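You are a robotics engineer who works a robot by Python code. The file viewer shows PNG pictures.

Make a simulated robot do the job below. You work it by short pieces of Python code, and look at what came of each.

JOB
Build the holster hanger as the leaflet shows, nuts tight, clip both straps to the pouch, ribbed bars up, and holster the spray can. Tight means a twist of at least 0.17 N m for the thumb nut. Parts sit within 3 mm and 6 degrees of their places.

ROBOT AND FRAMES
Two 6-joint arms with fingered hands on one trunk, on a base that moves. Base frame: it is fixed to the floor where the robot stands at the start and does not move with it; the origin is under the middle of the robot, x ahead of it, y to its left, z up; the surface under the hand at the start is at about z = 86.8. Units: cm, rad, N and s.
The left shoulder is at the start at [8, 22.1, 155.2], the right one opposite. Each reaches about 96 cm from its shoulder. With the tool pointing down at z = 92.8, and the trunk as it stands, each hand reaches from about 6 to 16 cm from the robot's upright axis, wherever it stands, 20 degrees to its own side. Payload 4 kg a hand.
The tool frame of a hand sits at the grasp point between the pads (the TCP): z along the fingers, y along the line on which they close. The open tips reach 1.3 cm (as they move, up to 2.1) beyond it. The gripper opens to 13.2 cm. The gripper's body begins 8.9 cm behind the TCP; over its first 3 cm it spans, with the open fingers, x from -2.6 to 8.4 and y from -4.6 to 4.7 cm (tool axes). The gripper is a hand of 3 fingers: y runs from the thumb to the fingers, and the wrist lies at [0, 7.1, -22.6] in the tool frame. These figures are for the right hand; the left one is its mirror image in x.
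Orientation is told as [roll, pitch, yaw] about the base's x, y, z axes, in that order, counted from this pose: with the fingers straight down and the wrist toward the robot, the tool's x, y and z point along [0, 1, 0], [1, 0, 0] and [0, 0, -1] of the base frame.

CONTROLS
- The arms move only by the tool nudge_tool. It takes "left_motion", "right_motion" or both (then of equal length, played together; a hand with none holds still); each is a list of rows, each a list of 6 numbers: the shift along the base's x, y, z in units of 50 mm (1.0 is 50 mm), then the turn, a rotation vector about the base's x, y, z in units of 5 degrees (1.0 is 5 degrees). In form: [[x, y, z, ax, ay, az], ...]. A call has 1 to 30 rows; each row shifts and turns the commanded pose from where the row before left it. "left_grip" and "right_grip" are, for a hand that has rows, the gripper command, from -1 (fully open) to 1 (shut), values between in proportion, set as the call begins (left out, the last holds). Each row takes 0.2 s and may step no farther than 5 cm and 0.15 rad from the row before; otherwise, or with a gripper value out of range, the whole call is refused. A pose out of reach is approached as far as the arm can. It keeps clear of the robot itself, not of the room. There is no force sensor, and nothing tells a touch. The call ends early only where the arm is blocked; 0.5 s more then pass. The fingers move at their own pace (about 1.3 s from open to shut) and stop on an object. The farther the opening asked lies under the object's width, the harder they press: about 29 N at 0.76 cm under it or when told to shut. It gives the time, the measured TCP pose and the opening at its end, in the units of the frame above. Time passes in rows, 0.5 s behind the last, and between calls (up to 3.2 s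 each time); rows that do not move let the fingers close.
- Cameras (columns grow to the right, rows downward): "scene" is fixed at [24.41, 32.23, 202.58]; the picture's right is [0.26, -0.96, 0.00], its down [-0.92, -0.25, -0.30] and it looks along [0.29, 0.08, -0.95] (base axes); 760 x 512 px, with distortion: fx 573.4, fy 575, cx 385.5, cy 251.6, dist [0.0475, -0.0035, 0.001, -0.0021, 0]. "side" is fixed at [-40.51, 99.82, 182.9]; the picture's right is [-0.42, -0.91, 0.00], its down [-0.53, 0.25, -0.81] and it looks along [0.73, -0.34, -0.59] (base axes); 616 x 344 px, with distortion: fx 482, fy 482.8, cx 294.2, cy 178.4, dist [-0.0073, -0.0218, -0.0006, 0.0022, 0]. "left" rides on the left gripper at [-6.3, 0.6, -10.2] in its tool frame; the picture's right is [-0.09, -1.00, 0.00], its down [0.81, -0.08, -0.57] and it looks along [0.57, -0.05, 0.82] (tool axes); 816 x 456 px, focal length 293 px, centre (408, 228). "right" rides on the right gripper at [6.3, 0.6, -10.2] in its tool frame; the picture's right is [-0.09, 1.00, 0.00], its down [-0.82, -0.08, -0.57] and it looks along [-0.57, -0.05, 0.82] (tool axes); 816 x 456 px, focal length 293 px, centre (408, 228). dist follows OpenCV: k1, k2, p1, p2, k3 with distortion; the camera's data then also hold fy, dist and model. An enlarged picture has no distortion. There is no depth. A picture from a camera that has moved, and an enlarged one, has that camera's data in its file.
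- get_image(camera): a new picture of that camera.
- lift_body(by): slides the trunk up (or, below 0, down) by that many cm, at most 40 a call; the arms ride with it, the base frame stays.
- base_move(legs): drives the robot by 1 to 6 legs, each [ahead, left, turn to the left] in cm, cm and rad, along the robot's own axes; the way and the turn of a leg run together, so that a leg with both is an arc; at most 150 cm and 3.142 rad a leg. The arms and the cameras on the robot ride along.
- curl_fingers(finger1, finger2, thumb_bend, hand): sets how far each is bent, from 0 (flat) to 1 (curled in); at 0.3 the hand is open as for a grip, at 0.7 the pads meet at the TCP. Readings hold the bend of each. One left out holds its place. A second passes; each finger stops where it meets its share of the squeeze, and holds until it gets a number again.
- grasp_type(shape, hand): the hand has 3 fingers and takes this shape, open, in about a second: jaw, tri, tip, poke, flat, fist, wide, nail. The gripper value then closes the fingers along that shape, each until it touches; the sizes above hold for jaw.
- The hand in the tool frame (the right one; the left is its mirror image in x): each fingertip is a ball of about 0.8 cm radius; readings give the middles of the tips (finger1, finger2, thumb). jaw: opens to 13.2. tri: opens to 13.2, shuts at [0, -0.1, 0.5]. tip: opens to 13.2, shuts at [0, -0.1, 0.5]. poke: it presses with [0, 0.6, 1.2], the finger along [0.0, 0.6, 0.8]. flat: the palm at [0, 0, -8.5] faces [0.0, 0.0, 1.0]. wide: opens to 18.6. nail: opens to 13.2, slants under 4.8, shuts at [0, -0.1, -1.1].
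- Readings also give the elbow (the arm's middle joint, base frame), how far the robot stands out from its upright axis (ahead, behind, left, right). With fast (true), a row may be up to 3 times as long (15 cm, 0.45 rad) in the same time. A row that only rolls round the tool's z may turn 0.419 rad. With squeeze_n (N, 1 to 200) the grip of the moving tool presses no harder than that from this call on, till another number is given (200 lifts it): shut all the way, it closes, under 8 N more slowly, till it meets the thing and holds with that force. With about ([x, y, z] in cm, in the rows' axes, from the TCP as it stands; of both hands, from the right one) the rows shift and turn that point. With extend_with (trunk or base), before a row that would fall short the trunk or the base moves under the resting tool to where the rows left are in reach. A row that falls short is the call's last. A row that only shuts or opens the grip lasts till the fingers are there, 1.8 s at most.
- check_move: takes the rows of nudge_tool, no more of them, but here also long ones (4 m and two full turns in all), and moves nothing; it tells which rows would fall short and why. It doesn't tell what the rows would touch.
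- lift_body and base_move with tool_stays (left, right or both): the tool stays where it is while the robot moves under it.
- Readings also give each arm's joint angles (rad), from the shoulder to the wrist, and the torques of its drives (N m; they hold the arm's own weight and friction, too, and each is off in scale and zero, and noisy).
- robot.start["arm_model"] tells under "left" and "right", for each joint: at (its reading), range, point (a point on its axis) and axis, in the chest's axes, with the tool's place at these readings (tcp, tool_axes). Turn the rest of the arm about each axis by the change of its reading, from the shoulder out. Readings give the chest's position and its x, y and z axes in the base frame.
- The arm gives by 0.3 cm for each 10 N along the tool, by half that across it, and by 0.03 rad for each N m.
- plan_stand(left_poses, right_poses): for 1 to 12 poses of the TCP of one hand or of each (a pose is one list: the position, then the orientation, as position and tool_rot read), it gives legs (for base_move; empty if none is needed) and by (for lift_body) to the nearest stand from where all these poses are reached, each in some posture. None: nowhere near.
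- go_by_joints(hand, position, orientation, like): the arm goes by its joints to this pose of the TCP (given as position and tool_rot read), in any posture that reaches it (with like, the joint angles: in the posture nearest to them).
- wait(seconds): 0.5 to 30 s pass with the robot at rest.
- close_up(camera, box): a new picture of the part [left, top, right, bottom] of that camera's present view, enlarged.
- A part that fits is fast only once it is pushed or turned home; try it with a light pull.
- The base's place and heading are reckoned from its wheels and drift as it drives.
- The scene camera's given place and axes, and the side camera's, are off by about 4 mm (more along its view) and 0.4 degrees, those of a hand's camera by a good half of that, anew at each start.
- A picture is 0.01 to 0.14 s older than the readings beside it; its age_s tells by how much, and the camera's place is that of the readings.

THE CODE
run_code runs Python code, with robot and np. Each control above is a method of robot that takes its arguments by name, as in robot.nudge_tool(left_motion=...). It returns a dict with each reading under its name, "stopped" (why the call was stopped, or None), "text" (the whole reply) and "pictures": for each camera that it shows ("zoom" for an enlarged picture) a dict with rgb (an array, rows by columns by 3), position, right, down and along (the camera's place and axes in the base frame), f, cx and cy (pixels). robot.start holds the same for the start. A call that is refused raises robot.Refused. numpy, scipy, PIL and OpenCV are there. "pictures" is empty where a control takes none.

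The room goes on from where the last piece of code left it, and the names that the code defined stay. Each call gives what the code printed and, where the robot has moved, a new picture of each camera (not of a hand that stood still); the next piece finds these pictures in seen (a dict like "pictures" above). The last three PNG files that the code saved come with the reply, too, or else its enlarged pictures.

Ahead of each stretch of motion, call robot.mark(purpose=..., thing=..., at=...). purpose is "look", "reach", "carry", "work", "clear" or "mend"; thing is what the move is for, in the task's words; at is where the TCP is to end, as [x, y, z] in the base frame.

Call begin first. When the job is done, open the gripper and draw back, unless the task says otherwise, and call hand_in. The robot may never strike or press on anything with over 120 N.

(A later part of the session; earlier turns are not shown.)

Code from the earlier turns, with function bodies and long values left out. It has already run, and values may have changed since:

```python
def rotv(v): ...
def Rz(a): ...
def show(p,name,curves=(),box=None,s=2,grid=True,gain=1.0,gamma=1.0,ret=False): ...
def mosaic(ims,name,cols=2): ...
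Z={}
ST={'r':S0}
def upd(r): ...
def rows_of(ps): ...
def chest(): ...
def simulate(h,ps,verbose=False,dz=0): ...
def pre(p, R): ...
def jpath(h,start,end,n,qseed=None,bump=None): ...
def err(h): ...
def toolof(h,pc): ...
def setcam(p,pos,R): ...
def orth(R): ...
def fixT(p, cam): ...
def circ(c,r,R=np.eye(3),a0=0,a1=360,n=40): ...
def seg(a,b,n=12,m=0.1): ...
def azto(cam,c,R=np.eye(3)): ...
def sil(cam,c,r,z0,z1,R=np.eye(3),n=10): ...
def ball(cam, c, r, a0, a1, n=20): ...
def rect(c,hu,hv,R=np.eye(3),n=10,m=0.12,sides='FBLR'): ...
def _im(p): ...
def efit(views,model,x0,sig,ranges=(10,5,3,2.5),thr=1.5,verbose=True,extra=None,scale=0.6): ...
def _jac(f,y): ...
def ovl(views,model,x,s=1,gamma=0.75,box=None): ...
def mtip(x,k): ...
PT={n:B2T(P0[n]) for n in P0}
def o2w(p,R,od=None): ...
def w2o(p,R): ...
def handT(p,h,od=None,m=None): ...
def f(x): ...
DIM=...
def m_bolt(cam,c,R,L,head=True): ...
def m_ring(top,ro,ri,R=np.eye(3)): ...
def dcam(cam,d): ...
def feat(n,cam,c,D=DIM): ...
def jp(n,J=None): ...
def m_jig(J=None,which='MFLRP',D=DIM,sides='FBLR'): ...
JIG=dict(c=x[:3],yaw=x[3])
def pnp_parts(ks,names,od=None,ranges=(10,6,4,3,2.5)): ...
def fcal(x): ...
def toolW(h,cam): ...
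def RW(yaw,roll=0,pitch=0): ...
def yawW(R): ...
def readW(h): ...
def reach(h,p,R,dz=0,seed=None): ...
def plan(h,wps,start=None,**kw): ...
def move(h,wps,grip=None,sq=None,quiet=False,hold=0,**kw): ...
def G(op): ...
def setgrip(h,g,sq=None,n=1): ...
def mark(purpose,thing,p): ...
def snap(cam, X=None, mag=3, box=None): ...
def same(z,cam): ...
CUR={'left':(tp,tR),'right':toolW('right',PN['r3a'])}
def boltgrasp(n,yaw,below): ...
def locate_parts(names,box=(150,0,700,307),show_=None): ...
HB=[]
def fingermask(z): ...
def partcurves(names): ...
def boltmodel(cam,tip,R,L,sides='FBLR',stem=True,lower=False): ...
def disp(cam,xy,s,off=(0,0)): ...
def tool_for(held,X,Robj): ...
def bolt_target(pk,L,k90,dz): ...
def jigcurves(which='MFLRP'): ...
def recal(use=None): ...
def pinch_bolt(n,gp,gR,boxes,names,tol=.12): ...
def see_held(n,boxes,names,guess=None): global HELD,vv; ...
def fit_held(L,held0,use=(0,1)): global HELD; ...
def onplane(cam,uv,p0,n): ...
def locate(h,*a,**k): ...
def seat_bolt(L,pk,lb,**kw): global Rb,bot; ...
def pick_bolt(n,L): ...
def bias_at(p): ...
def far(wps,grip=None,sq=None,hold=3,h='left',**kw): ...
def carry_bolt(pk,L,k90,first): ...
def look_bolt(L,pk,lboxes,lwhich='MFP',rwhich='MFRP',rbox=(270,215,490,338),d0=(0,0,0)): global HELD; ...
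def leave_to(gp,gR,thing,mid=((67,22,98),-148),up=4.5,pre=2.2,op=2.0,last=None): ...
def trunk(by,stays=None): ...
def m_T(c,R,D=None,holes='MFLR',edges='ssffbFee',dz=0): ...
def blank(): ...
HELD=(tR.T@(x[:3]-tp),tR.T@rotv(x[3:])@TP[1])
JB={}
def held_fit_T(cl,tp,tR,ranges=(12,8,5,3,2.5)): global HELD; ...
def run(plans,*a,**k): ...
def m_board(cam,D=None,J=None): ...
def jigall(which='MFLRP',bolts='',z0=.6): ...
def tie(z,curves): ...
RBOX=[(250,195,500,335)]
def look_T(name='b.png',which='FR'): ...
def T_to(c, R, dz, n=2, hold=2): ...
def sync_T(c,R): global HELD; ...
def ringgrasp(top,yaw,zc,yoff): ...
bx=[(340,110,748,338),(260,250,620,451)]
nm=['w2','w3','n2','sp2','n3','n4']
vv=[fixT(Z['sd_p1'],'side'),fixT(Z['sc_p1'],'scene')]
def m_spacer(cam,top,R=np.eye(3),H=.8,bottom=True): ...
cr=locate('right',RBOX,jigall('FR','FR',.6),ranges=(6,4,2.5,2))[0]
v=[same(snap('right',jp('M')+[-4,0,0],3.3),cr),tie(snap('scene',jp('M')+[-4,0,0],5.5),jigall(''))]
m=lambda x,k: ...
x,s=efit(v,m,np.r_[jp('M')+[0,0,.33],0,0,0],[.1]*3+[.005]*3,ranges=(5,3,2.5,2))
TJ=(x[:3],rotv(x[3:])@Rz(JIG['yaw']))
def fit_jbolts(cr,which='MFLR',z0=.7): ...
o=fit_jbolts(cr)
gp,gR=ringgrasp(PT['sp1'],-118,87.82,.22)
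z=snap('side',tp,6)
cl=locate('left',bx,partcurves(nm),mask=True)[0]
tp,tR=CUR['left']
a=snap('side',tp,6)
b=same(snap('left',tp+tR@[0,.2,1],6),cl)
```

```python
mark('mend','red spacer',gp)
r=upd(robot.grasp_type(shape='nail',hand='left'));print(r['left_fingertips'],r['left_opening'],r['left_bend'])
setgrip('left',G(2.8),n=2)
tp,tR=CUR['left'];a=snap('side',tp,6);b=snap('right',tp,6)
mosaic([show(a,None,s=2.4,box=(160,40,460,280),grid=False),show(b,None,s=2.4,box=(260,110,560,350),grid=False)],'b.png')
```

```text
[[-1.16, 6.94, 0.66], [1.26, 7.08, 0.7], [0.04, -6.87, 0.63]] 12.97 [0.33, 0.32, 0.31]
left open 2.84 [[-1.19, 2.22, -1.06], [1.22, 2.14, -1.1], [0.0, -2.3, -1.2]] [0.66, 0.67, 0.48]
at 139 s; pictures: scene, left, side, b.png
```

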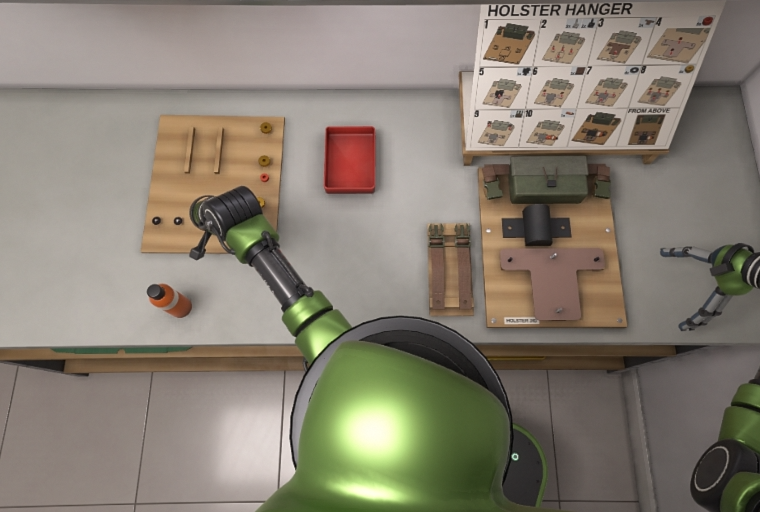

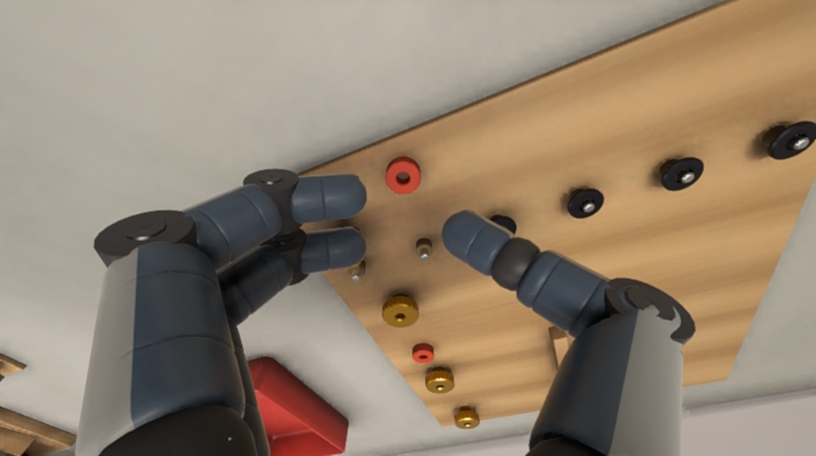

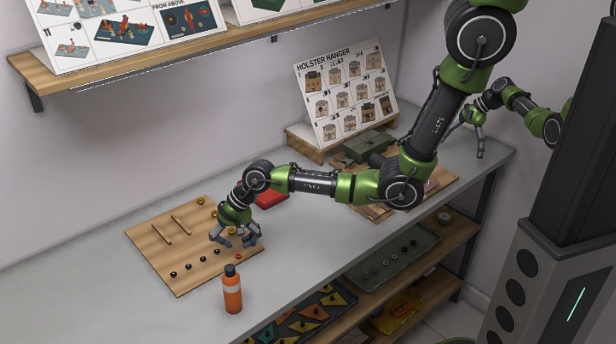

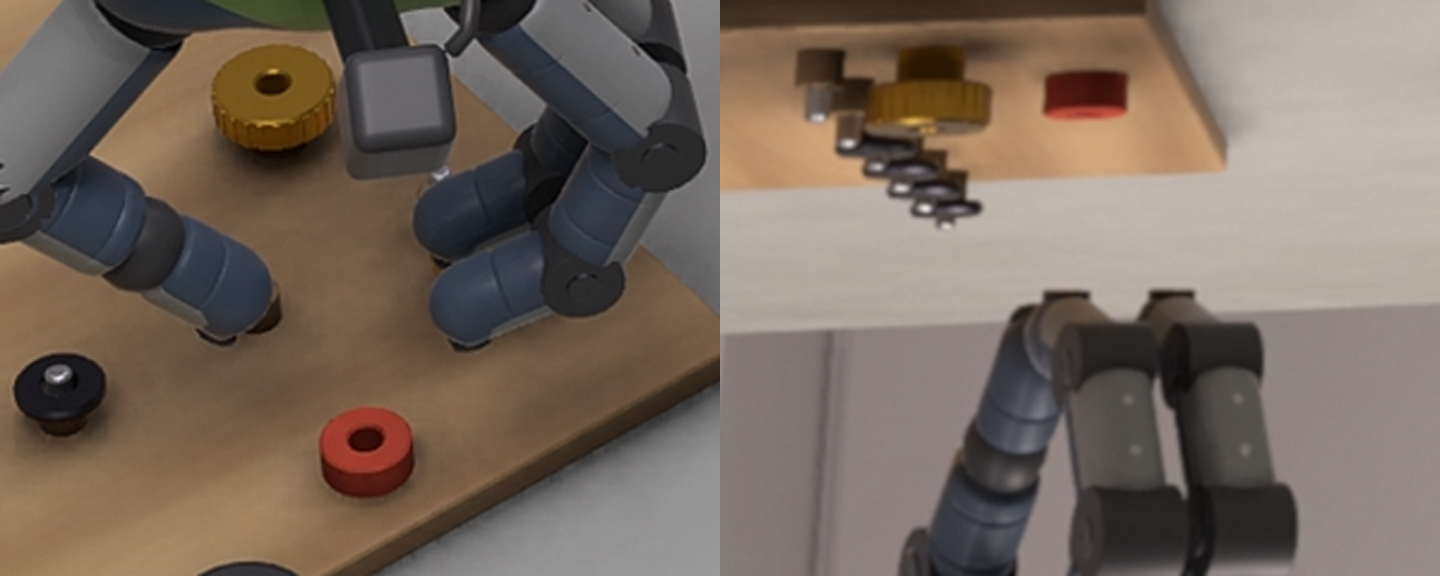

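```python
cr=[x for x in HB if x[0]=='right'][-1][2];b=same(b,cr)
for xy,t in(((1066-720,291),[1.2,1.9,-1.1]),((1172-720,291),[-1.2,1.9,-1.1])):
    X=tp+tR@t;print('ball',X[2].round(2),'nail',onplane(b,disp(0,xy,2.4,(260,110)),X,(0,1,0)))
print('spacer base',onplane(b,disp(0,(1085-720,70),2.4,(260,110)),PT['sp1']-[0,.9,0],(0,1,0)))
z=same(snap('left',box=[340,130,476,206]),cl)
x,s=efit([z],lambda x,k:(z,m_ring(np.r_[x,PT['sp1'][2]],.9,.336)),PT['sp1'][:2],[.1,.1],ranges=(15,8,4,3));print(x-PT['sp1'][:2]);PT['sp1'][:2]=x
def nailgrasp(top,yaw,zc,yoff):
    R=RW(yaw);return np.r_[top[:2],zc-1.1]-R@[0,yoff,0],R
gp,gR=nailgrasp(PT['sp1'],-108,86.84+0.82,.2)
mark('reach','red spacer',gp)
move('left',[(gp+[0,0,1.5],gR),(gp,gR)],n=6,hold=2)
cl=locate('left',bx,partcurves(nm+['sp1']),mask=True)[0];tp,tR=CUR['left'];print('spacer top in tool',tR.T@(PT['sp1']-tp),ST['r']['left_fingertips'])
mosaic([show(snap('side',tp+[0,0,1],6),None,s=2.4,box=(160,40,460,280),grid=False),show(snap('right',tp+[0,0,1],6),None,s=2.4,box=(260,110,560,350),grid=False)],'b.png')
```

```text
ball 91.89 nail [70.169 54.362 91.069]
ball 91.88 nail [68.114 55.49  91.066]
spacer base [70.086 55.434 86.782]
fit ['63/64 med 0.19']
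[0.07 0.14]
left at [70.59 56.65 86.79] yaw -107.7 off [ 0.27 -0.02  0.23] [-0.13  0.52  0.25] open 2.74 t 140.4 chest z 153.55
fit ['106/340 med 0.20', '109/340 med 0.51']
left pnp d [-0.15  0.08 -0.15] [-0.16  0.14  0.02] sd [0.   0.01 0.01] tool [70.437 56.653 86.643] yaw -107.67 tilt [-0.48 -0.37] vs CUR [ 0.11 -0.01  0.08]
   actual-cmd [0.18 0.35 0.02] [-0.08  0.23 -0.09]
spacer top in tool [-0.115  0.231 -0.888] [[-1.19, 2.22, -1.06], [1.22, 2.14, -1.1], [0.0, -2.3, -1.2]]
at 140 s; pictures: scene, left, side, b.png
```

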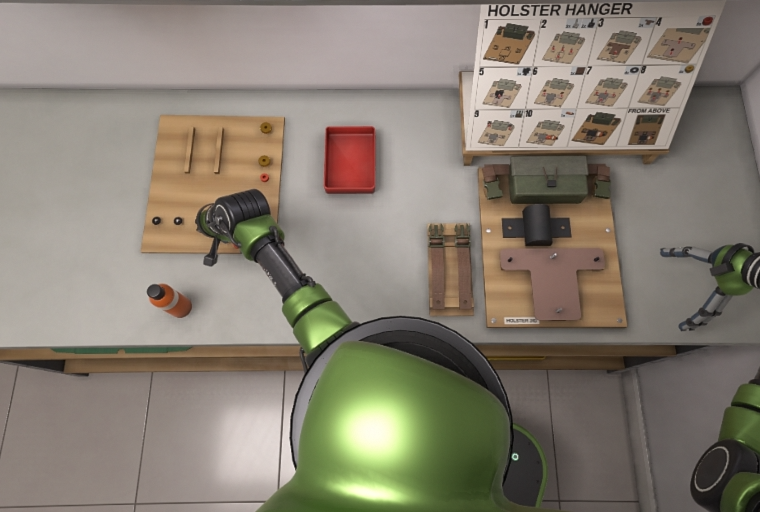

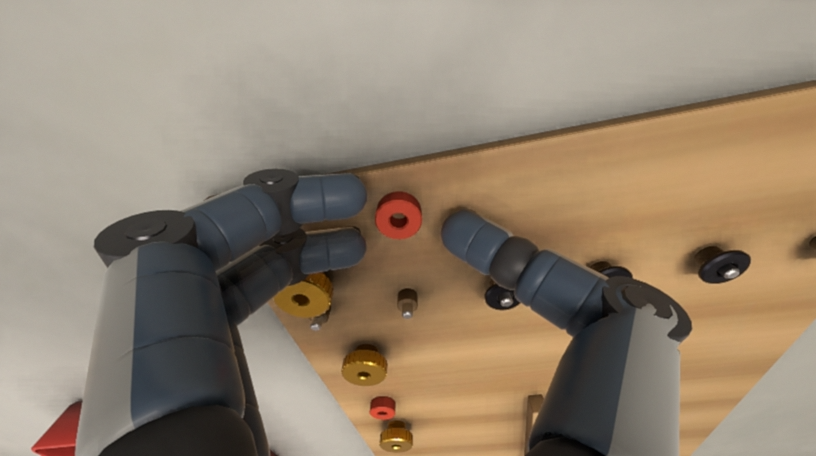

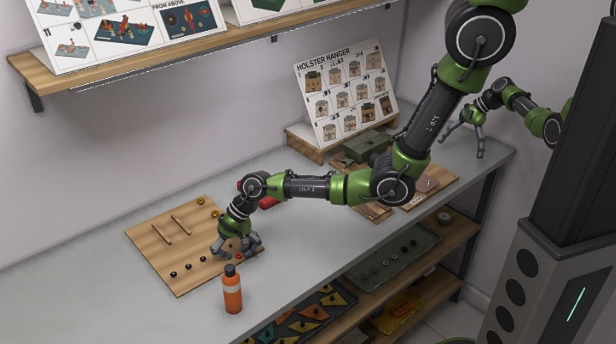

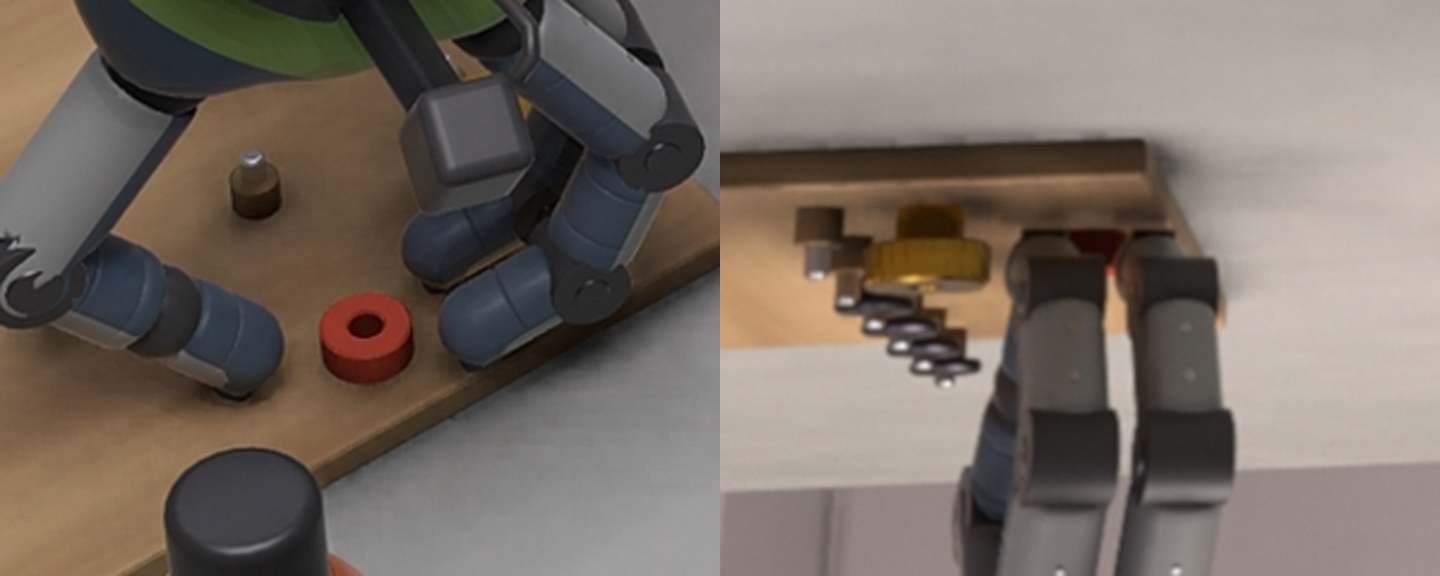

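```python
move('left',[(tp+tR@[-.09,0,0]+[0,0,-.2],tR)],n=1,hold=1)
setgrip('left',1,sq=5)
mark('carry','red spacer',jp('F')+[0,0,1])
tp,tR=CUR['left'];move('left',[(tp+[0,0,2.4],tR)],n=3,hold=1);print(ST['r']['left_fingertips'])
cl=locate('left',bx,partcurves(nm),mask=True)[0];tp,tR=CUR['left']
a=snap('side',tp+[0,0,1],6);b=same(snap('left',tp+tR@[0,.2,-.8],6),cl)
mosaic([show(a,None,s=2.4,box=(180,80,440,270),grid=False),show(b,None,s=1,grid=False)],'b.png')
```

```text
left at [70.52 56.85 86.57] yaw -107.8 off [0.16 0.16 0.13] [ 0.4  -0.   -0.13] open 2.82 t 141.0 chest z 153.71
left open 0.98 [[-1.19, 1.12, -1.09], [1.26, 1.04, -1.12], [0.02, -1.54, -1.12]] [0.73, 0.73, 0.52]
left at [70.33 56.72 89.01] yaw -107.6 off [-0.03  0.04  0.17] [0.16 0.01 0.04] open 0.92 t 143.7 chest z 153.52
[[-1.15, 1.06, -0.98], [1.26, 1.04, -1.12], [-0.08, -1.47, -1.35]]
fit ['67/276 med 0.29', '139/276 med 0.52']
left pnp d [-0.1   0.16 -0.06] [-0.16 -0.03  0.14] sd [0.01 0.02 0.01] tool [70.209 56.692 88.852] yaw -107.63 tilt [-0.39 -0.39] vs CUR [-0.14  0.01  0.01]
   actual-cmd [0.04 0.36 0.03] [-0.1   0.15 -0.05]
at 144 s; pictures: scene, left, side, b.png
```

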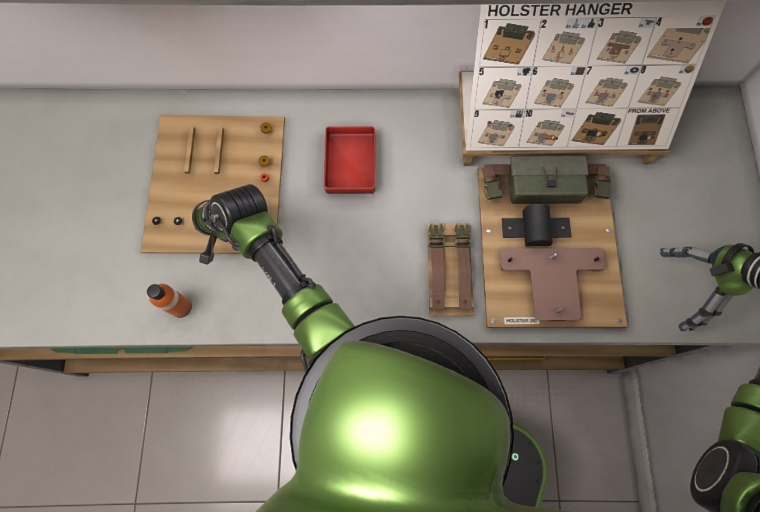

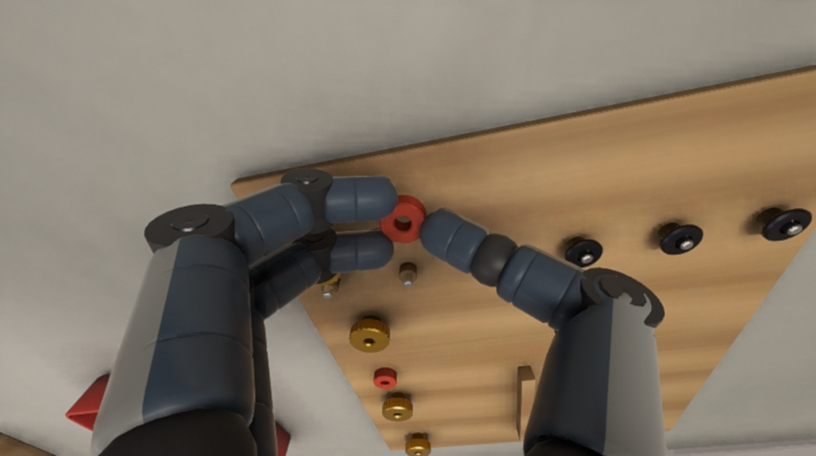

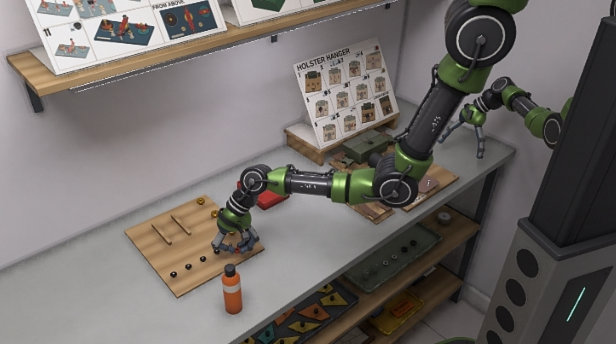

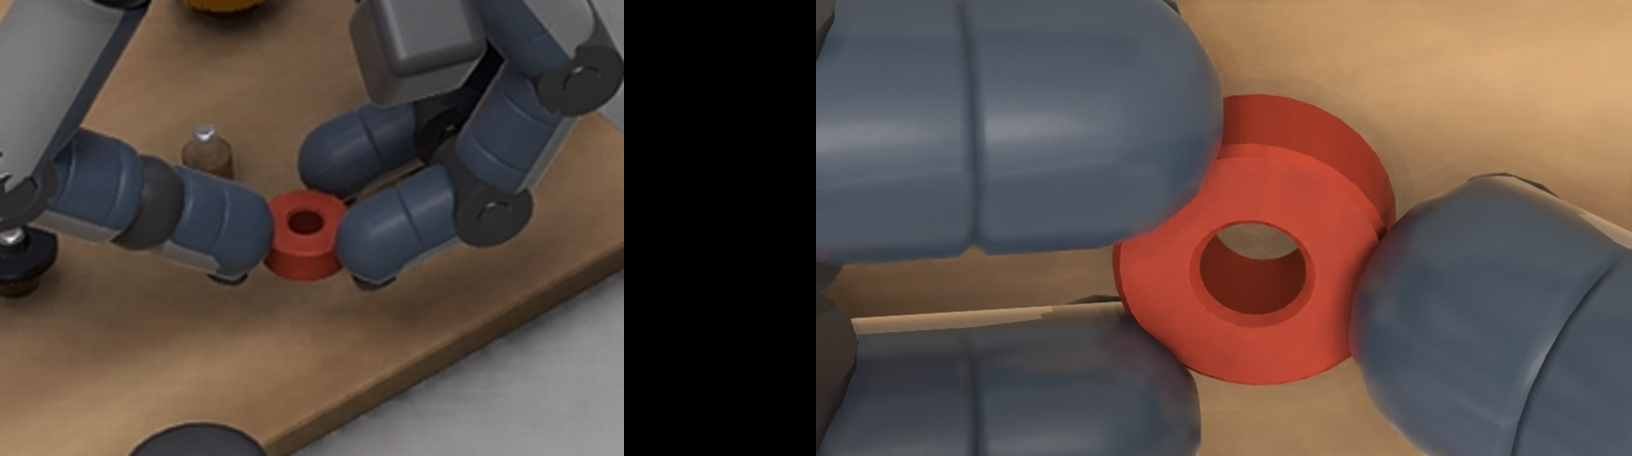

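```python
def m_spacer(cam,top,R=np.eye(3),H=.72):
    a=azto(cam,top,R)
    return [circ(top-R@[0,0,.05],.9,R,a0=a+95,a1=a+265,n=30),circ(top-R@[0,0,.05],.33,R,n=30),circ(top-R@[0,0,H-.05],.9,R,a0=a-85,a1=a+85,n=30)]+sil(cam,top,.9,-H+.08,-.1,R,n=6)
def fit_held_gen(v,model,ranges=(14,8,5,3,2.5),sig=(.12,.05),quiet=False):
    global HELD
    tp,tR=CUR['left'];c0,Rp=tp+tR@HELD[0],tR@HELD[1]
    m=lambda x,k:(v[k],model(v[k],c0+x[:3],rotv(x[3:])@Rp))
    x,s=efit(v,m,np.zeros(6),[sig[0]]*3+[sig[1]]*3,ranges=ranges);c,R=c0+x[:3],rotv(x[3:])@Rp
    HELD=(tR.T@(c-tp),tR.T@R);print('held moved',x[:3],np.degrees(x[3:]).round(1),'in tool',HELD[0],'axis',R[:,2])
    return c,R,m,x
HELD=(np.array([-.02,.1,-1.0]),tR.T@np.eye(3));b['mask']=fingermask(b)
c,R,m,x=fit_held_gen([b,a],m_spacer);mosaic(ovl([b,a],m,x,s=1.5,box='auto'),'a.png')
def upright(held,yaw):
    # tool orientation near table yaw that stands the held axis upright
    R=RW(yaw);ax=R@held[1][:,2];w=np.cross(ax,[0,0,1]);return rotv(w/max(np.linalg.norm(w),1e-9)*np.arcsin(np.linalg.norm(w)))@R
def over_bolt(n,yaw,dz):
    R=upright(HELD,yaw);return JB[n]+[0,0,dz]-R@HELD[0],R
hp,hR=over_bolt('F',-172,.72+.45);print(hp,reach('left',hp,hR))
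mark('carry','red spacer',hp-[0,0,2.5])
far([((68,48,94),RW(-115)),((64,22,95),RW(-140)),(hp+[1,4,3],Rz(.08)@hR),(hp+[0,0,1.5],hR),(hp,hR)],v=4)
```

```text
fit ['46/102 med 0.46', '67/102 med 0.84']
held moved [-0.073  0.068  0.09 ] [ 1.6 -5.1 -0. ] in tool [-0.111  0.058 -1.09 ] axis [-0.089 -0.028  0.996]
[55.451 -9.194 90.896] mg 0.54 elbq 1.55 q6 -1.47 q7 -1.90
left at [55.51 -8.78 91.11] yaw -171.9 off [ 0.17  0.22 -0.1 ] [ 0.32 -0.13 -0.13] open 0.85 t 149.2 chest z 153.57
at 149 s; pictures: scene, left, side, a.png
```

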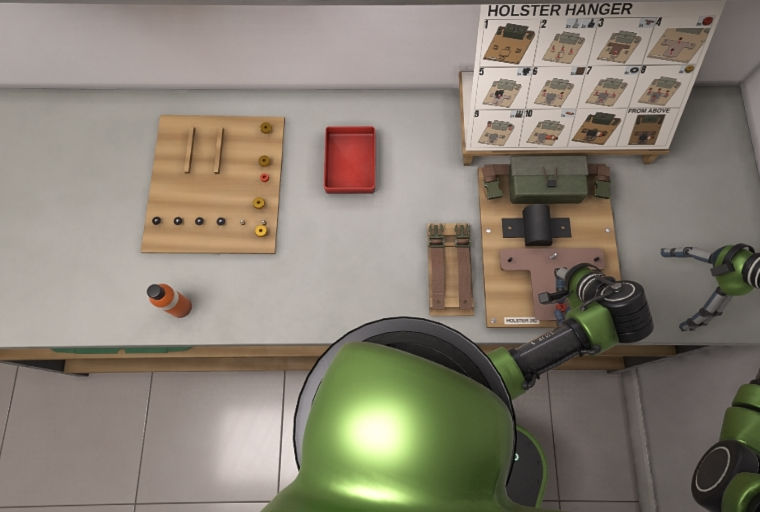

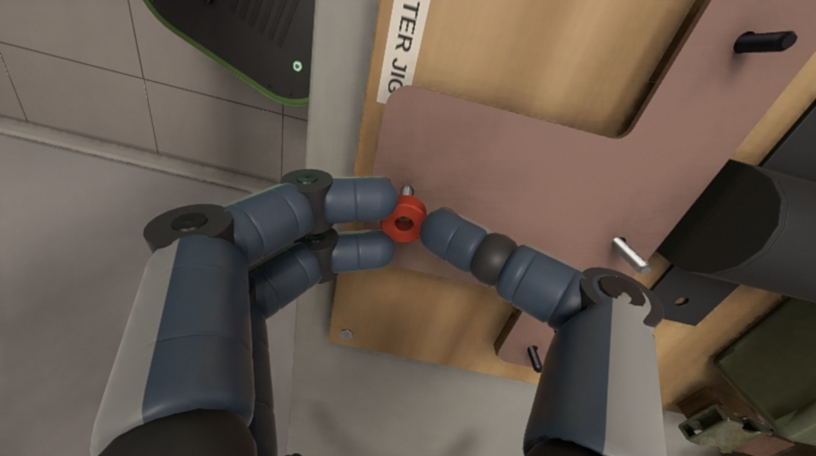

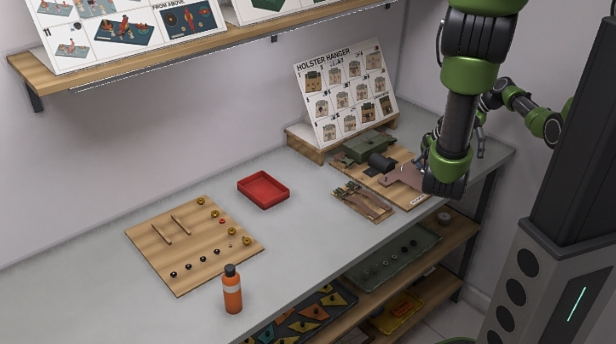

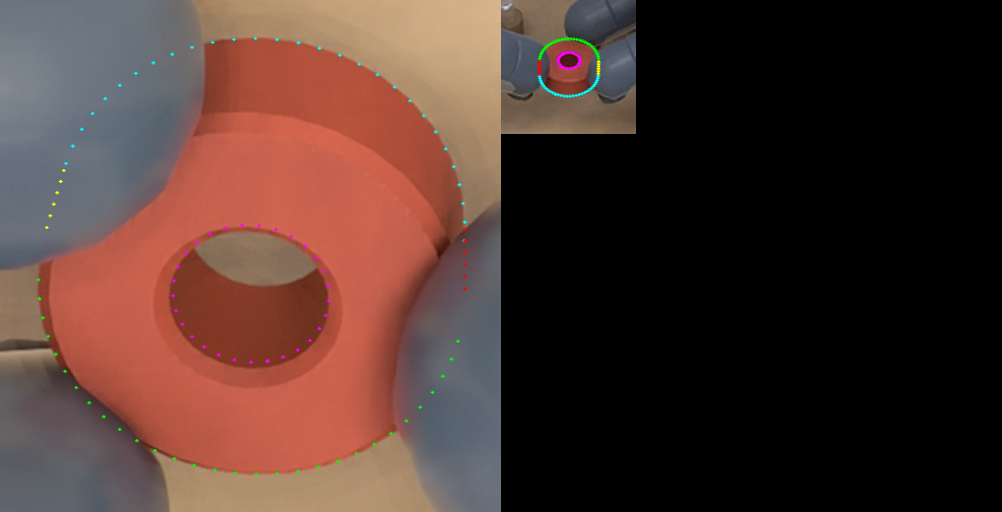

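```python
def scenecurves(bolts='MFLR',z0=.6,plate=True,extra=None):
    def f(cam):
        cs=m_board(cam)+[c for n in bolts for c in sil(cam,np.r_[JB[n][:2],JIG['c'][2]],.282,z0,JB[n][2]-JIG['c'][2]-.2,n=12)]+[circ(JB[n],DIM['tr'],n=12) for n in bolts]
        if plate: cs+=m_T(*TJ,holes='')
        if extra: cs+=extra(cam)
        return cs
    return f
LBX=[(300,0,816,288),(300,168,816,456)]
def look_ring(n,model,H,lb=None,bolts=None,z0=.6,name='a.png',sig=(.08,.04),rng=(12,8,5,3,2.5),extra=None):
    bolts=bolts or 'MFLR'
    cl=locate('left',lb or LBX,scenecurves(bolts,z0,extra=extra),mask=True,ranges=(8,5,3,2.5))[0]
    cr=locate('right',RBOX,scenecurves(bolts,z0,extra=extra),ranges=(6,4,2.5,2))[0]
    tp,tR=CUR['left'];c0=tp+tR@HELD[0]
    b=same(snap('left',c0,6),cl);b['mask']=fingermask(b);d=same(snap('right',c0-[0,0,1],6),cr)
    c,R,m,x=fit_held_gen([b,d],model,sig=sig,ranges=rng)
    e=c-R@[0,0,H]-JB[n];print('>>> bottom - tip',e)
    ims=ovl([b],m,x,s=.7)+[show(d,None,m(x,1)[1]+[circ(JB[n],.197)],s=1.6,box=(200,100,616,400),gamma=.75,grid=False)];mosaic(ims,name)
    return e,R
e,R=look_ring('F',m_spacer,.72)
```

```text
fit ['159/464 med 0.31', '161/464 med 0.30']
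left pnp d [ 0.05  0.08 -0.26] [-0.11  0.11  0.13] sd [0.01 0.01 0.01] tool [55.511 -8.919 91.08 ] yaw -171.81 tilt [-4.4   4.23] vs CUR [ 0.   -0.14 -0.03]
   actual-cmd [ 0.22  0.44 -0.1 ] [ 0.06  0.08 -0.04]
fit ['371/464 med 0.33']
right pnp d [ 0.03 -0.   -0.04] [-0.05  0.01  0.09] sd [0.01 0.01 0.01] tool [ 59.239 -31.831  92.08 ] yaw -172.12 tilt [-3.47 23.76] vs CUR [-0.06 -0.16  0.01]
fit ['47/102 med 0.53', '35/102 med 0.66']
held moved [ 0.043 -0.01  -0.007] [4.  3.9 0. ] in tool [-0.095  0.016 -1.087] axis [ 0.071 -0.072  0.995]
>>> bottom - tip [0.056 0.314 0.631]
at 149 s; pictures: b.png, a.png
```

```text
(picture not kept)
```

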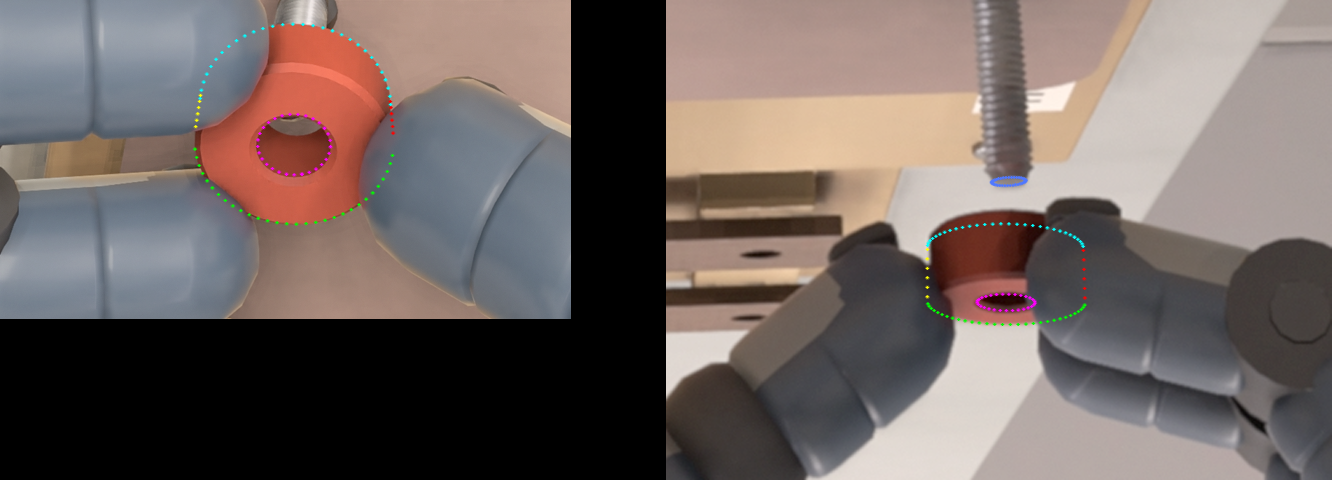

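```python
SP=dict(H=.8,c=.06,r=.33)
def m_spacer(cam,top,R=np.eye(3),D=None):
    D=D or SP;a=azto(cam,top,R);H,c=D['H'],D['c']
    return [circ(top-R@[0,0,c],.9,R,a0=a+95,a1=a+265,n=30),circ(top-R@[0,0,c],D['r'],R,a0=a+100,a1=a+260,n=20),circ(top,D['r']+c,R,a0=a+100,a1=a+260,n=20),circ(top-R@[0,0,c],.9,R,a0=a-80,a1=a+80,n=20),circ(top-R@[0,0,H-c],.9,R,a0=a-85,a1=a+85,n=30),circ(top-R@[0,0,H-c],D['r'],R,a0=a+145,a1=a+215,n=8)]+sil(cam,top,.9,-H+.08,-.1,R,n=6)
cl=[x for x in HB if x[0]=='left'][-1][2];cr=[x for x in HB if x[0]=='right'][-1][2];tp,tR=CUR['left'];c0=tp+tR@HELD[0]
b=same(snap('left',c0,6),cl);b['mask']=fingermask(b);d=same(snap('right',c0-[0,0,1],6),cr);d['mask']=fingermask(d);v=[b,d]
Rp=tR@np.diag([1,-1,-1])
m=lambda x,k:(v[k],m_spacer(v[k],c0+x[:3],rotv(x[3:6])@Rp,dict(H=x[6],c=x[7],r=x[8])))
x,s=efit(v,m,[0,0,0,0,0,0,.8,.06,.33],[.08]*3+[.05]*3+[.05,.02,.01],ranges=(10,7,5,3,2.5));print(x,np.degrees(x[3:6]));SP.update(H=x[6],c=x[7],r=x[8])
c,R=c0+x[:3],rotv(x[3:6])@Rp;HELD=(tR.T@(c-tp),tR.T@R);print(HELD[0],R[:,2],c-R@[0,0,SP['H']]-JB['F'])
mosaic(ovl(v,m,x,s=2,box='auto'),'a.png');blank()
```

```text
fit ['90/140 med 0.22', '49/140 med 0.93']
[-0.006 -0.013 -0.031  0.032 -0.01  -0.003  0.663  0.001  0.336] [ 1.827 -0.558 -0.182]
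[-0.08   0.022 -1.057] [ 0.067 -0.106  0.992] [0.057 0.32  0.66 ]
at 149 s; pictures: a.png, b.png
```

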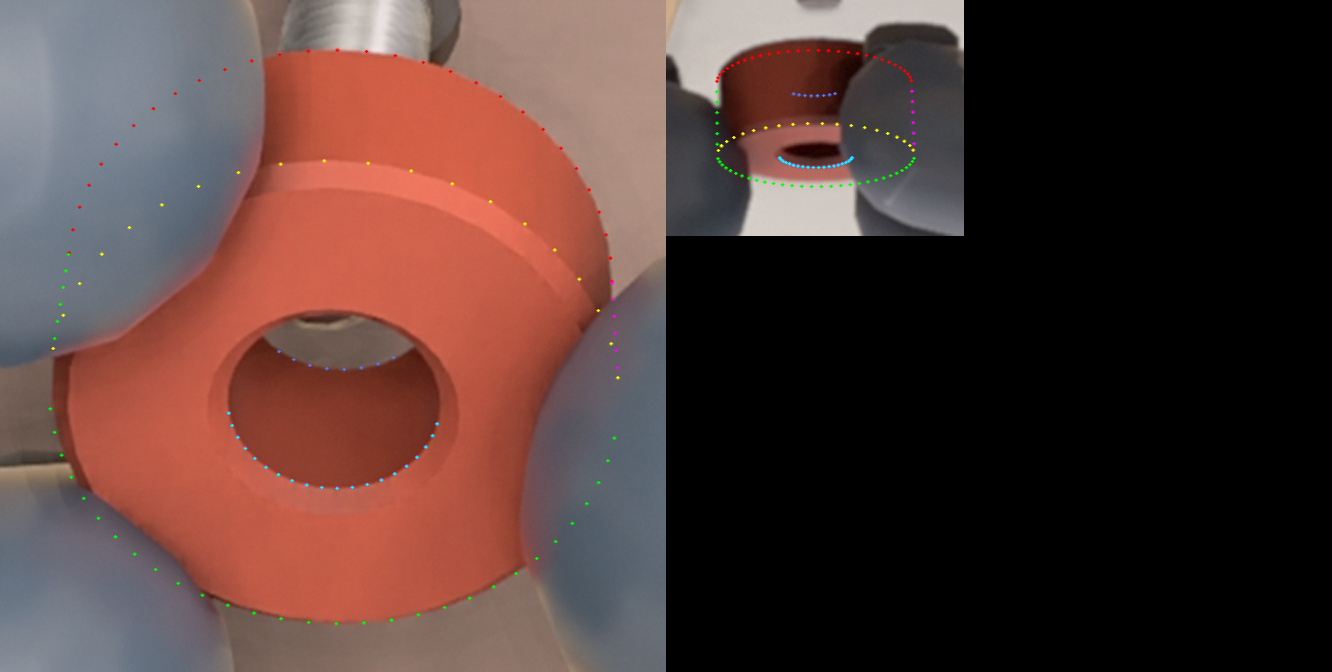

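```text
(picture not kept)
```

```python
SP=dict(H=.79,c=.06,r=.336,R=.9)
def m_spacer(cam,top,R=np.eye(3),D=None):
    D=D or SP;a=azto(cam,top,R);H,c,ro=D['H'],D['c'],D['R']
    return [circ(top-R@[0,0,c],ro,R,a0=a+95,a1=a+265,n=30),circ(top-R@[0,0,c],D['r'],R,a0=a+100,a1=a+260,n=20),circ(top-R@[0,0,H-c],ro,R,a0=a-85,a1=a+85,n=30),circ(top-R@[0,0,H-c],D['r'],R,a0=a+145,a1=a+215,n=8),circ(top-R@[0,0,c],ro,R,a0=a-80,a1=a+80,n=20)]+sil(cam,top,ro,-H+.08,-.1,R,n=6)
c0=c+[0,-.03,0];Rp=R
m=lambda x,k:(v[k],m_spacer(v[k],c0+x[:3],rotv(x[3:6])@Rp,dict(H=x[6],c=.06,r=x[7],R=x[8])))
x,s=efit(v,m,[0,0,0,0,0,0,.79,.336,.9],[.08]*3+[.05]*3+[.03,.01,.02],ranges=(8,6,4,3,2.5));print(x,np.degrees(x[3:6]));SP.update(H=x[6],r=x[7],R=x[8])
c,R=c0+x[:3],rotv(x[3:6])@Rp;HELD=(tR.T@(c-tp),tR.T@R);print(HELD[0],R[:,2],c-R@[0,0,SP['H']]-JB['F'])
mosaic(ovl(v,m,x,s=1.3,box='auto'),'a.png');blank()
```

```text
fit ['75/120 med 0.16', '39/120 med 1.00']
[ 0.002  0.028  0.058 -0.012 -0.014 -0.001  0.796  0.338  0.89 ] [-0.689 -0.793 -0.038]
[-0.083  0.024 -1.115] [ 0.053 -0.094  0.994] [0.061 0.322 0.583]
at 149 s; pictures: a.png, b.png
```

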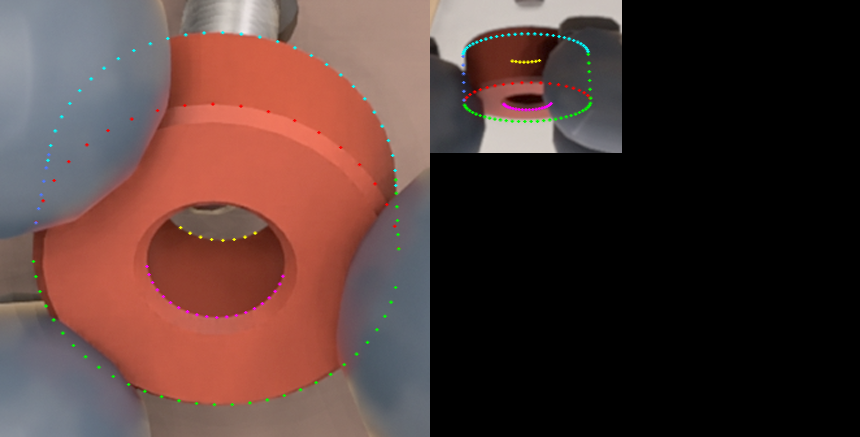

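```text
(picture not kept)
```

```python
HELD=(HELD[0]+[0.04,0,0.06],np.diag([1,-1,-1.]))
hp,hR=over_bolt('F',-172,SP['H']+.2);move('left',[(hp,hR)],n=2,hold=2)
e,R=look_ring('F',m_spacer,SP['H'],sig=(.04,.015),rng=(6,4,3,2.5))
```

```text
left at [55.46 -9.1  90.78] yaw -172.0 off [-0.03  0.11  0.02] [ 0.45  0.12 -0.03] open 0.85 t 150.1 chest z 153.57
fit ['148/464 med 0.29', '160/464 med 0.31']
left pnp d [-0.1  -0.02 -0.13] [-0.1   0.08  0.11] sd [0.01 0.01 0.01] tool [55.392 -9.156 90.772] yaw -171.98 tilt [-0.16  0.09] vs CUR [-0.1   0.05  0.01]
   actual-cmd [ 0.12  0.49 -0.09] [ 0.15  0.24 -0.02]
fit ['379/464 med 0.34']
right pnp d [ 0.02  0.01 -0.04] [-0.06 -0.    0.09] sd [0.01 0.01 0.01] tool [ 59.215 -31.811  92.088] yaw -172.13 tilt [-3.46 23.75] vs CUR [-0.02  0.02  0.01]
fit ['62/120 med 0.68', '39/120 med 1.14']
held moved [ 0.009 -0.011 -0.027] [ 0.5 -1.9 -0. ] in tool [-0.031  0.016 -1.028] axis [-0.03  -0.01   0.999]
>>> bottom - tip [-0.06   0.049  0.182]
at 150 s; pictures: scene, left, side, b.png, a.png
```

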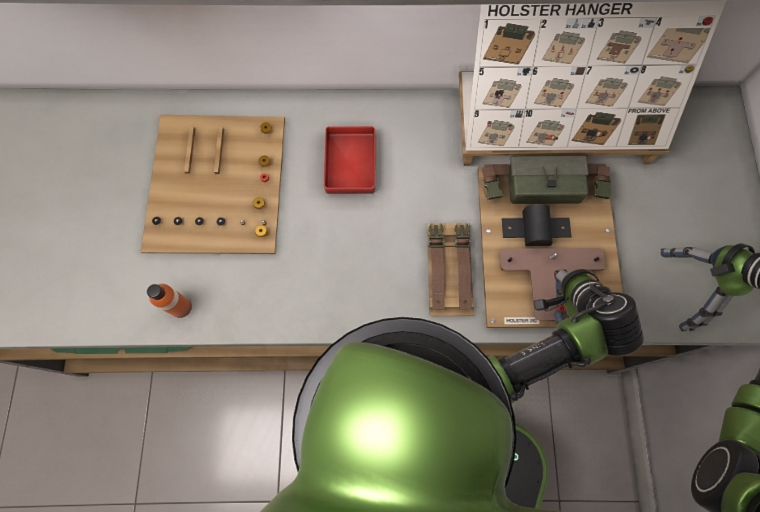

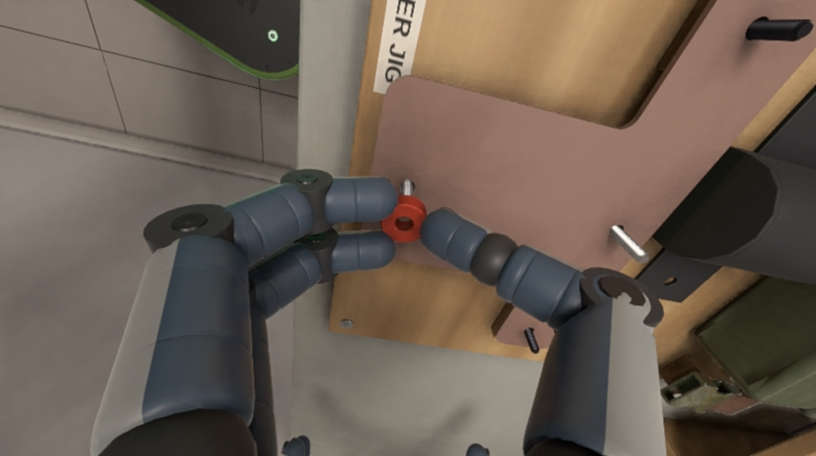

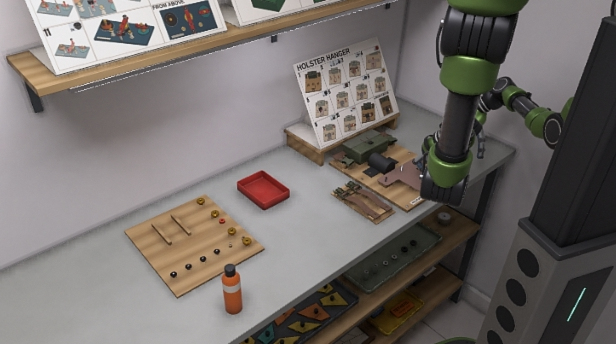

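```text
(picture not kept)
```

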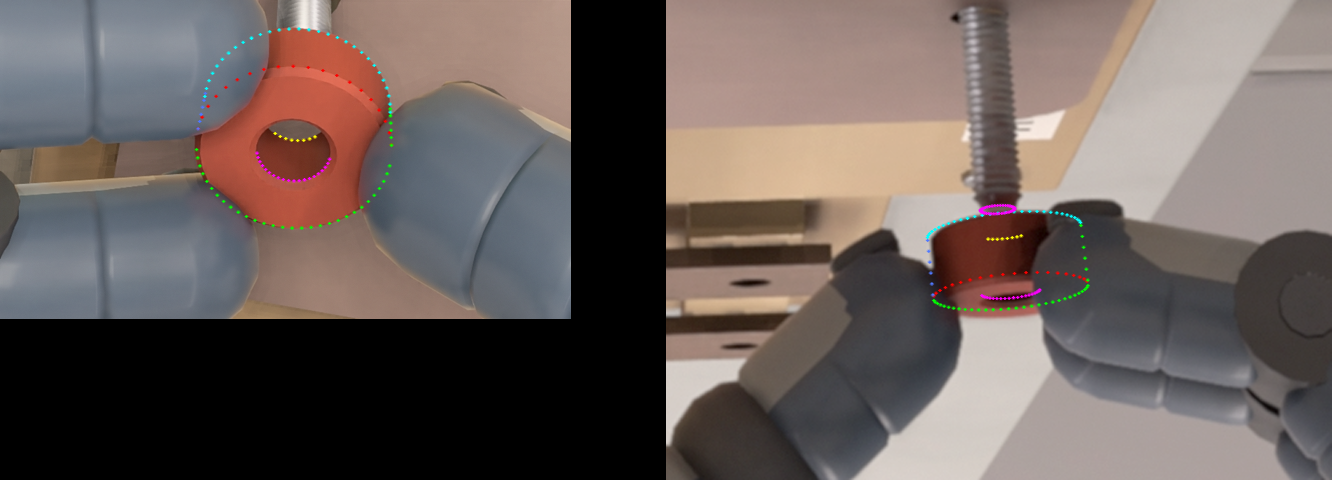

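```python
def m_spacer(cam,top,R=np.eye(3),D=None):
    D=D or SP;a=azto(cam,top,R);H,c,ro=D['H'],D['c'],D['R'];d=R.T@(cam['position']-top);low=d[2]<np.hypot(d[0],d[1])
    zt,rt=(0,ro-c) if low else (c,ro)
    cs=[circ(top-R@[0,0,zt],rt,R,a0=a+105,a1=a+255,n=30),circ(top-R@[0,0,H-zt],rt,R,a0=a-75,a1=a+75,n=30),circ(top-R@[0,0,c],ro,R,a0=a-80,a1=a+80,n=20)]+sil(cam,top,ro,-H+.1,-.1,R,n=8)
    return cs if low else cs+[circ(top-R@[0,0,c],D['r'],R,a0=a+100,a1=a+260,n=20)]
def thread_on(e,depth,n=6):
    tp,tR=CUR['left'];p1=tp-e*[1,1,0]-[0,0,max(e[2]-.08,0)]
    move('left',[(p1,tR),(tp-e-[0,0,depth],tR)],n=n,hold=1,v=.35,smooth=False)
thread_on(e,2.05)
e,R=look_ring('F',m_spacer,SP['H'],sig=(.04,.015),rng=(6,4,3,2.5),bolts='MLR')
```

```text
left at [55.39 -9.2  88.61] yaw -172.0 off [-0.06  0.    0.07] [ 0.36 -0.04 -0.06] open 0.85 t 151.7 chest z 153.58
fit ['75/428 med 0.32', '147/428 med 0.28']
left pnp d [ 0.01 -0.01 -0.13] [-0.12  0.13  0.02] sd [0.01 0.01 0.01] tool [55.612 -9.281 88.457] yaw -171.99 tilt [-0.12  0.07] vs CUR [ 0.16 -0.08 -0.08]
   actual-cmd [ 0.28  0.42 -0.17] [ 0.14  0.2  -0.04]
fit ['318/428 med 0.41']
right pnp d [ 0.03 -0.   -0.05] [-0.03  0.02  0.08] sd [0.01 0.01 0.01] tool [ 59.234 -31.829  92.078] yaw -172.13 tilt [-3.48 23.77] vs CUR [ 0.02 -0.02 -0.01]
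fit ['43/116 med 0.38', '55/96 med 0.40']
held moved [-0.049  0.032  0.05 ] [0.6 0.6 0. ] in tool [-0.069  0.06  -1.078] axis [-0.02 -0.02  1.  ]
>>> bottom - tip [ 0.103 -0.036 -2.083]
at 152 s; pictures: scene, left, side, b.png, a.png
```

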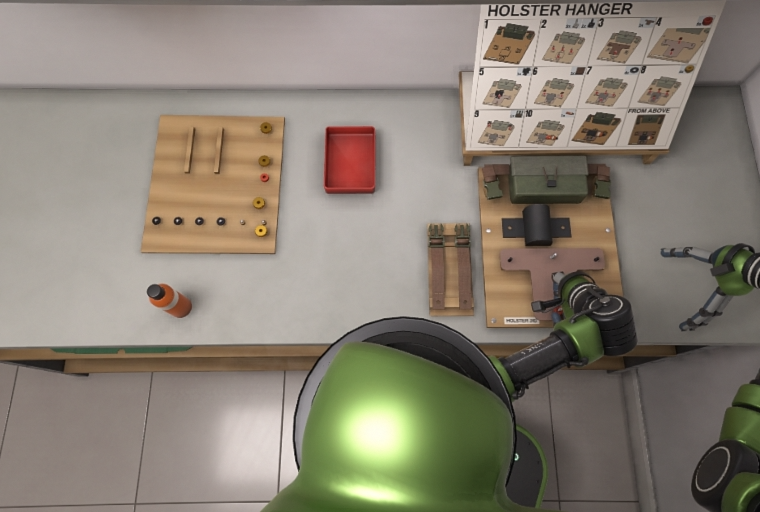

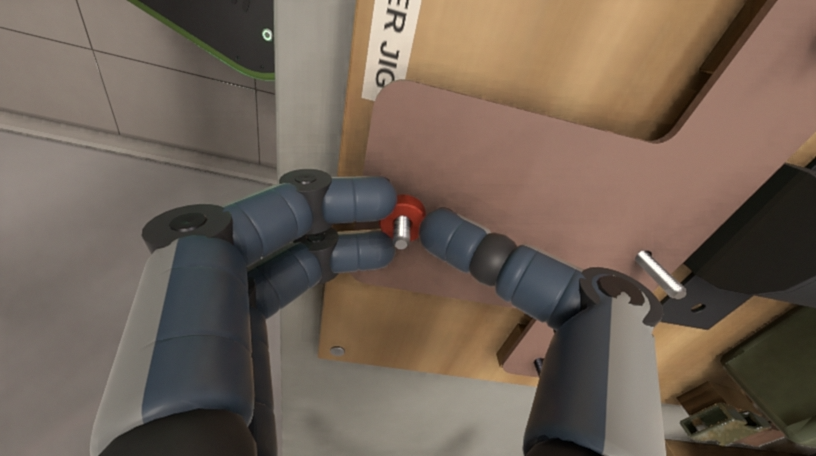

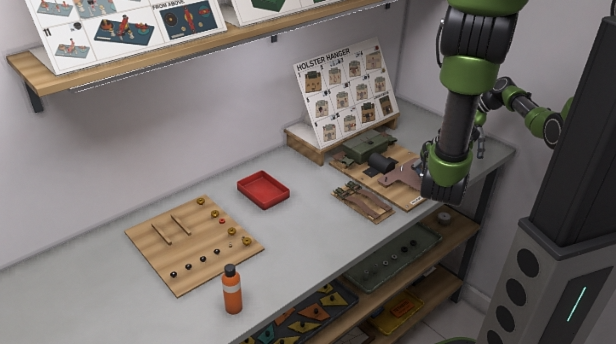

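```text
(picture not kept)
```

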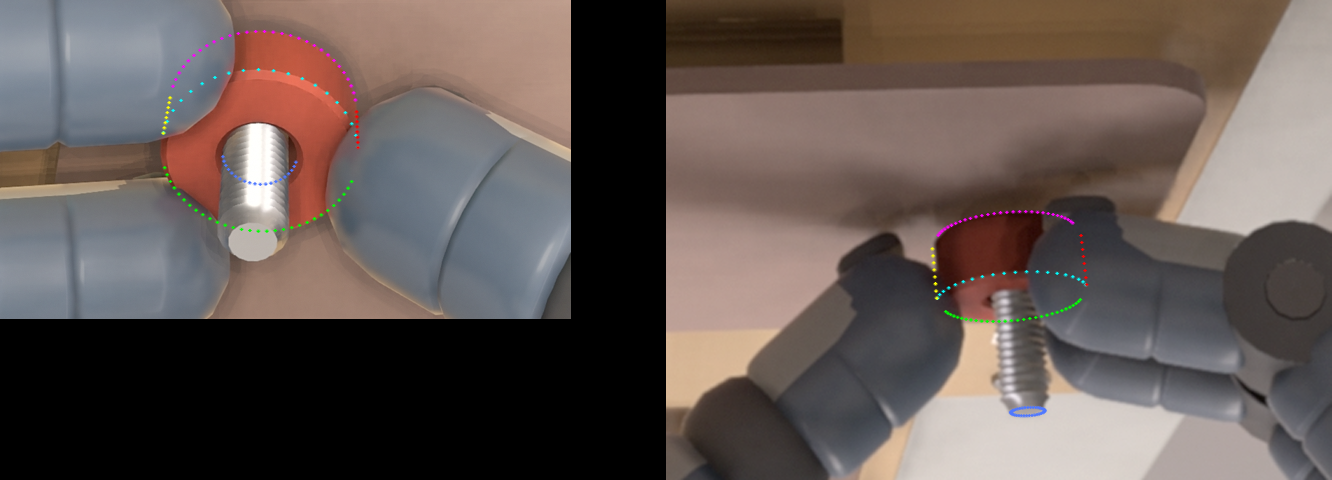

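```python
gp,gR=nailgrasp(PT['sp2'],-97,87.56,.15)
leave_to(gp,gR,'red spacer',mid=((66,22,96),-140),up=4.5,pre=1.7,op=2.8)
bx=[(200,0,700,280),(200,176,700,456)];nm=['n2','n3','n4','w4']
cl=locate('left',bx,partcurves(nm+['sp2']),mask=True,name='a.png',s=.7)[0];print(gp)
```

```text
left open 2.71 [[-1.17, 2.2, -1.02], [1.24, 2.23, -1.03], [0.07, -2.32, -1.22]] [0.67, 0.67, 0.48]
left at [85.5  51.84 88.32] yaw -97.1 off [-0.2  -0.16  0.08] [ 0.34  0.21 -0.24] open 2.77 t 158.7 chest z 153.56
fit ['98/236 med 0.29', '140/236 med 0.27']
left pnp d [-0.17  0.06 -0.13] [-0.1  -0.02  0.13] sd [0.01 0.02 0.01] tool [85.396 51.871 88.213] yaw -97.10 tilt [-0.26  0.05] vs CUR [-0.1   0.03 -0.11]
   actual-cmd [-0.02  0.28 -0.2 ] [ 0.07  0.28 -0.29]
[85.489 51.883 86.46 ]
at 159 s; pictures: scene, left, side, a.png
```

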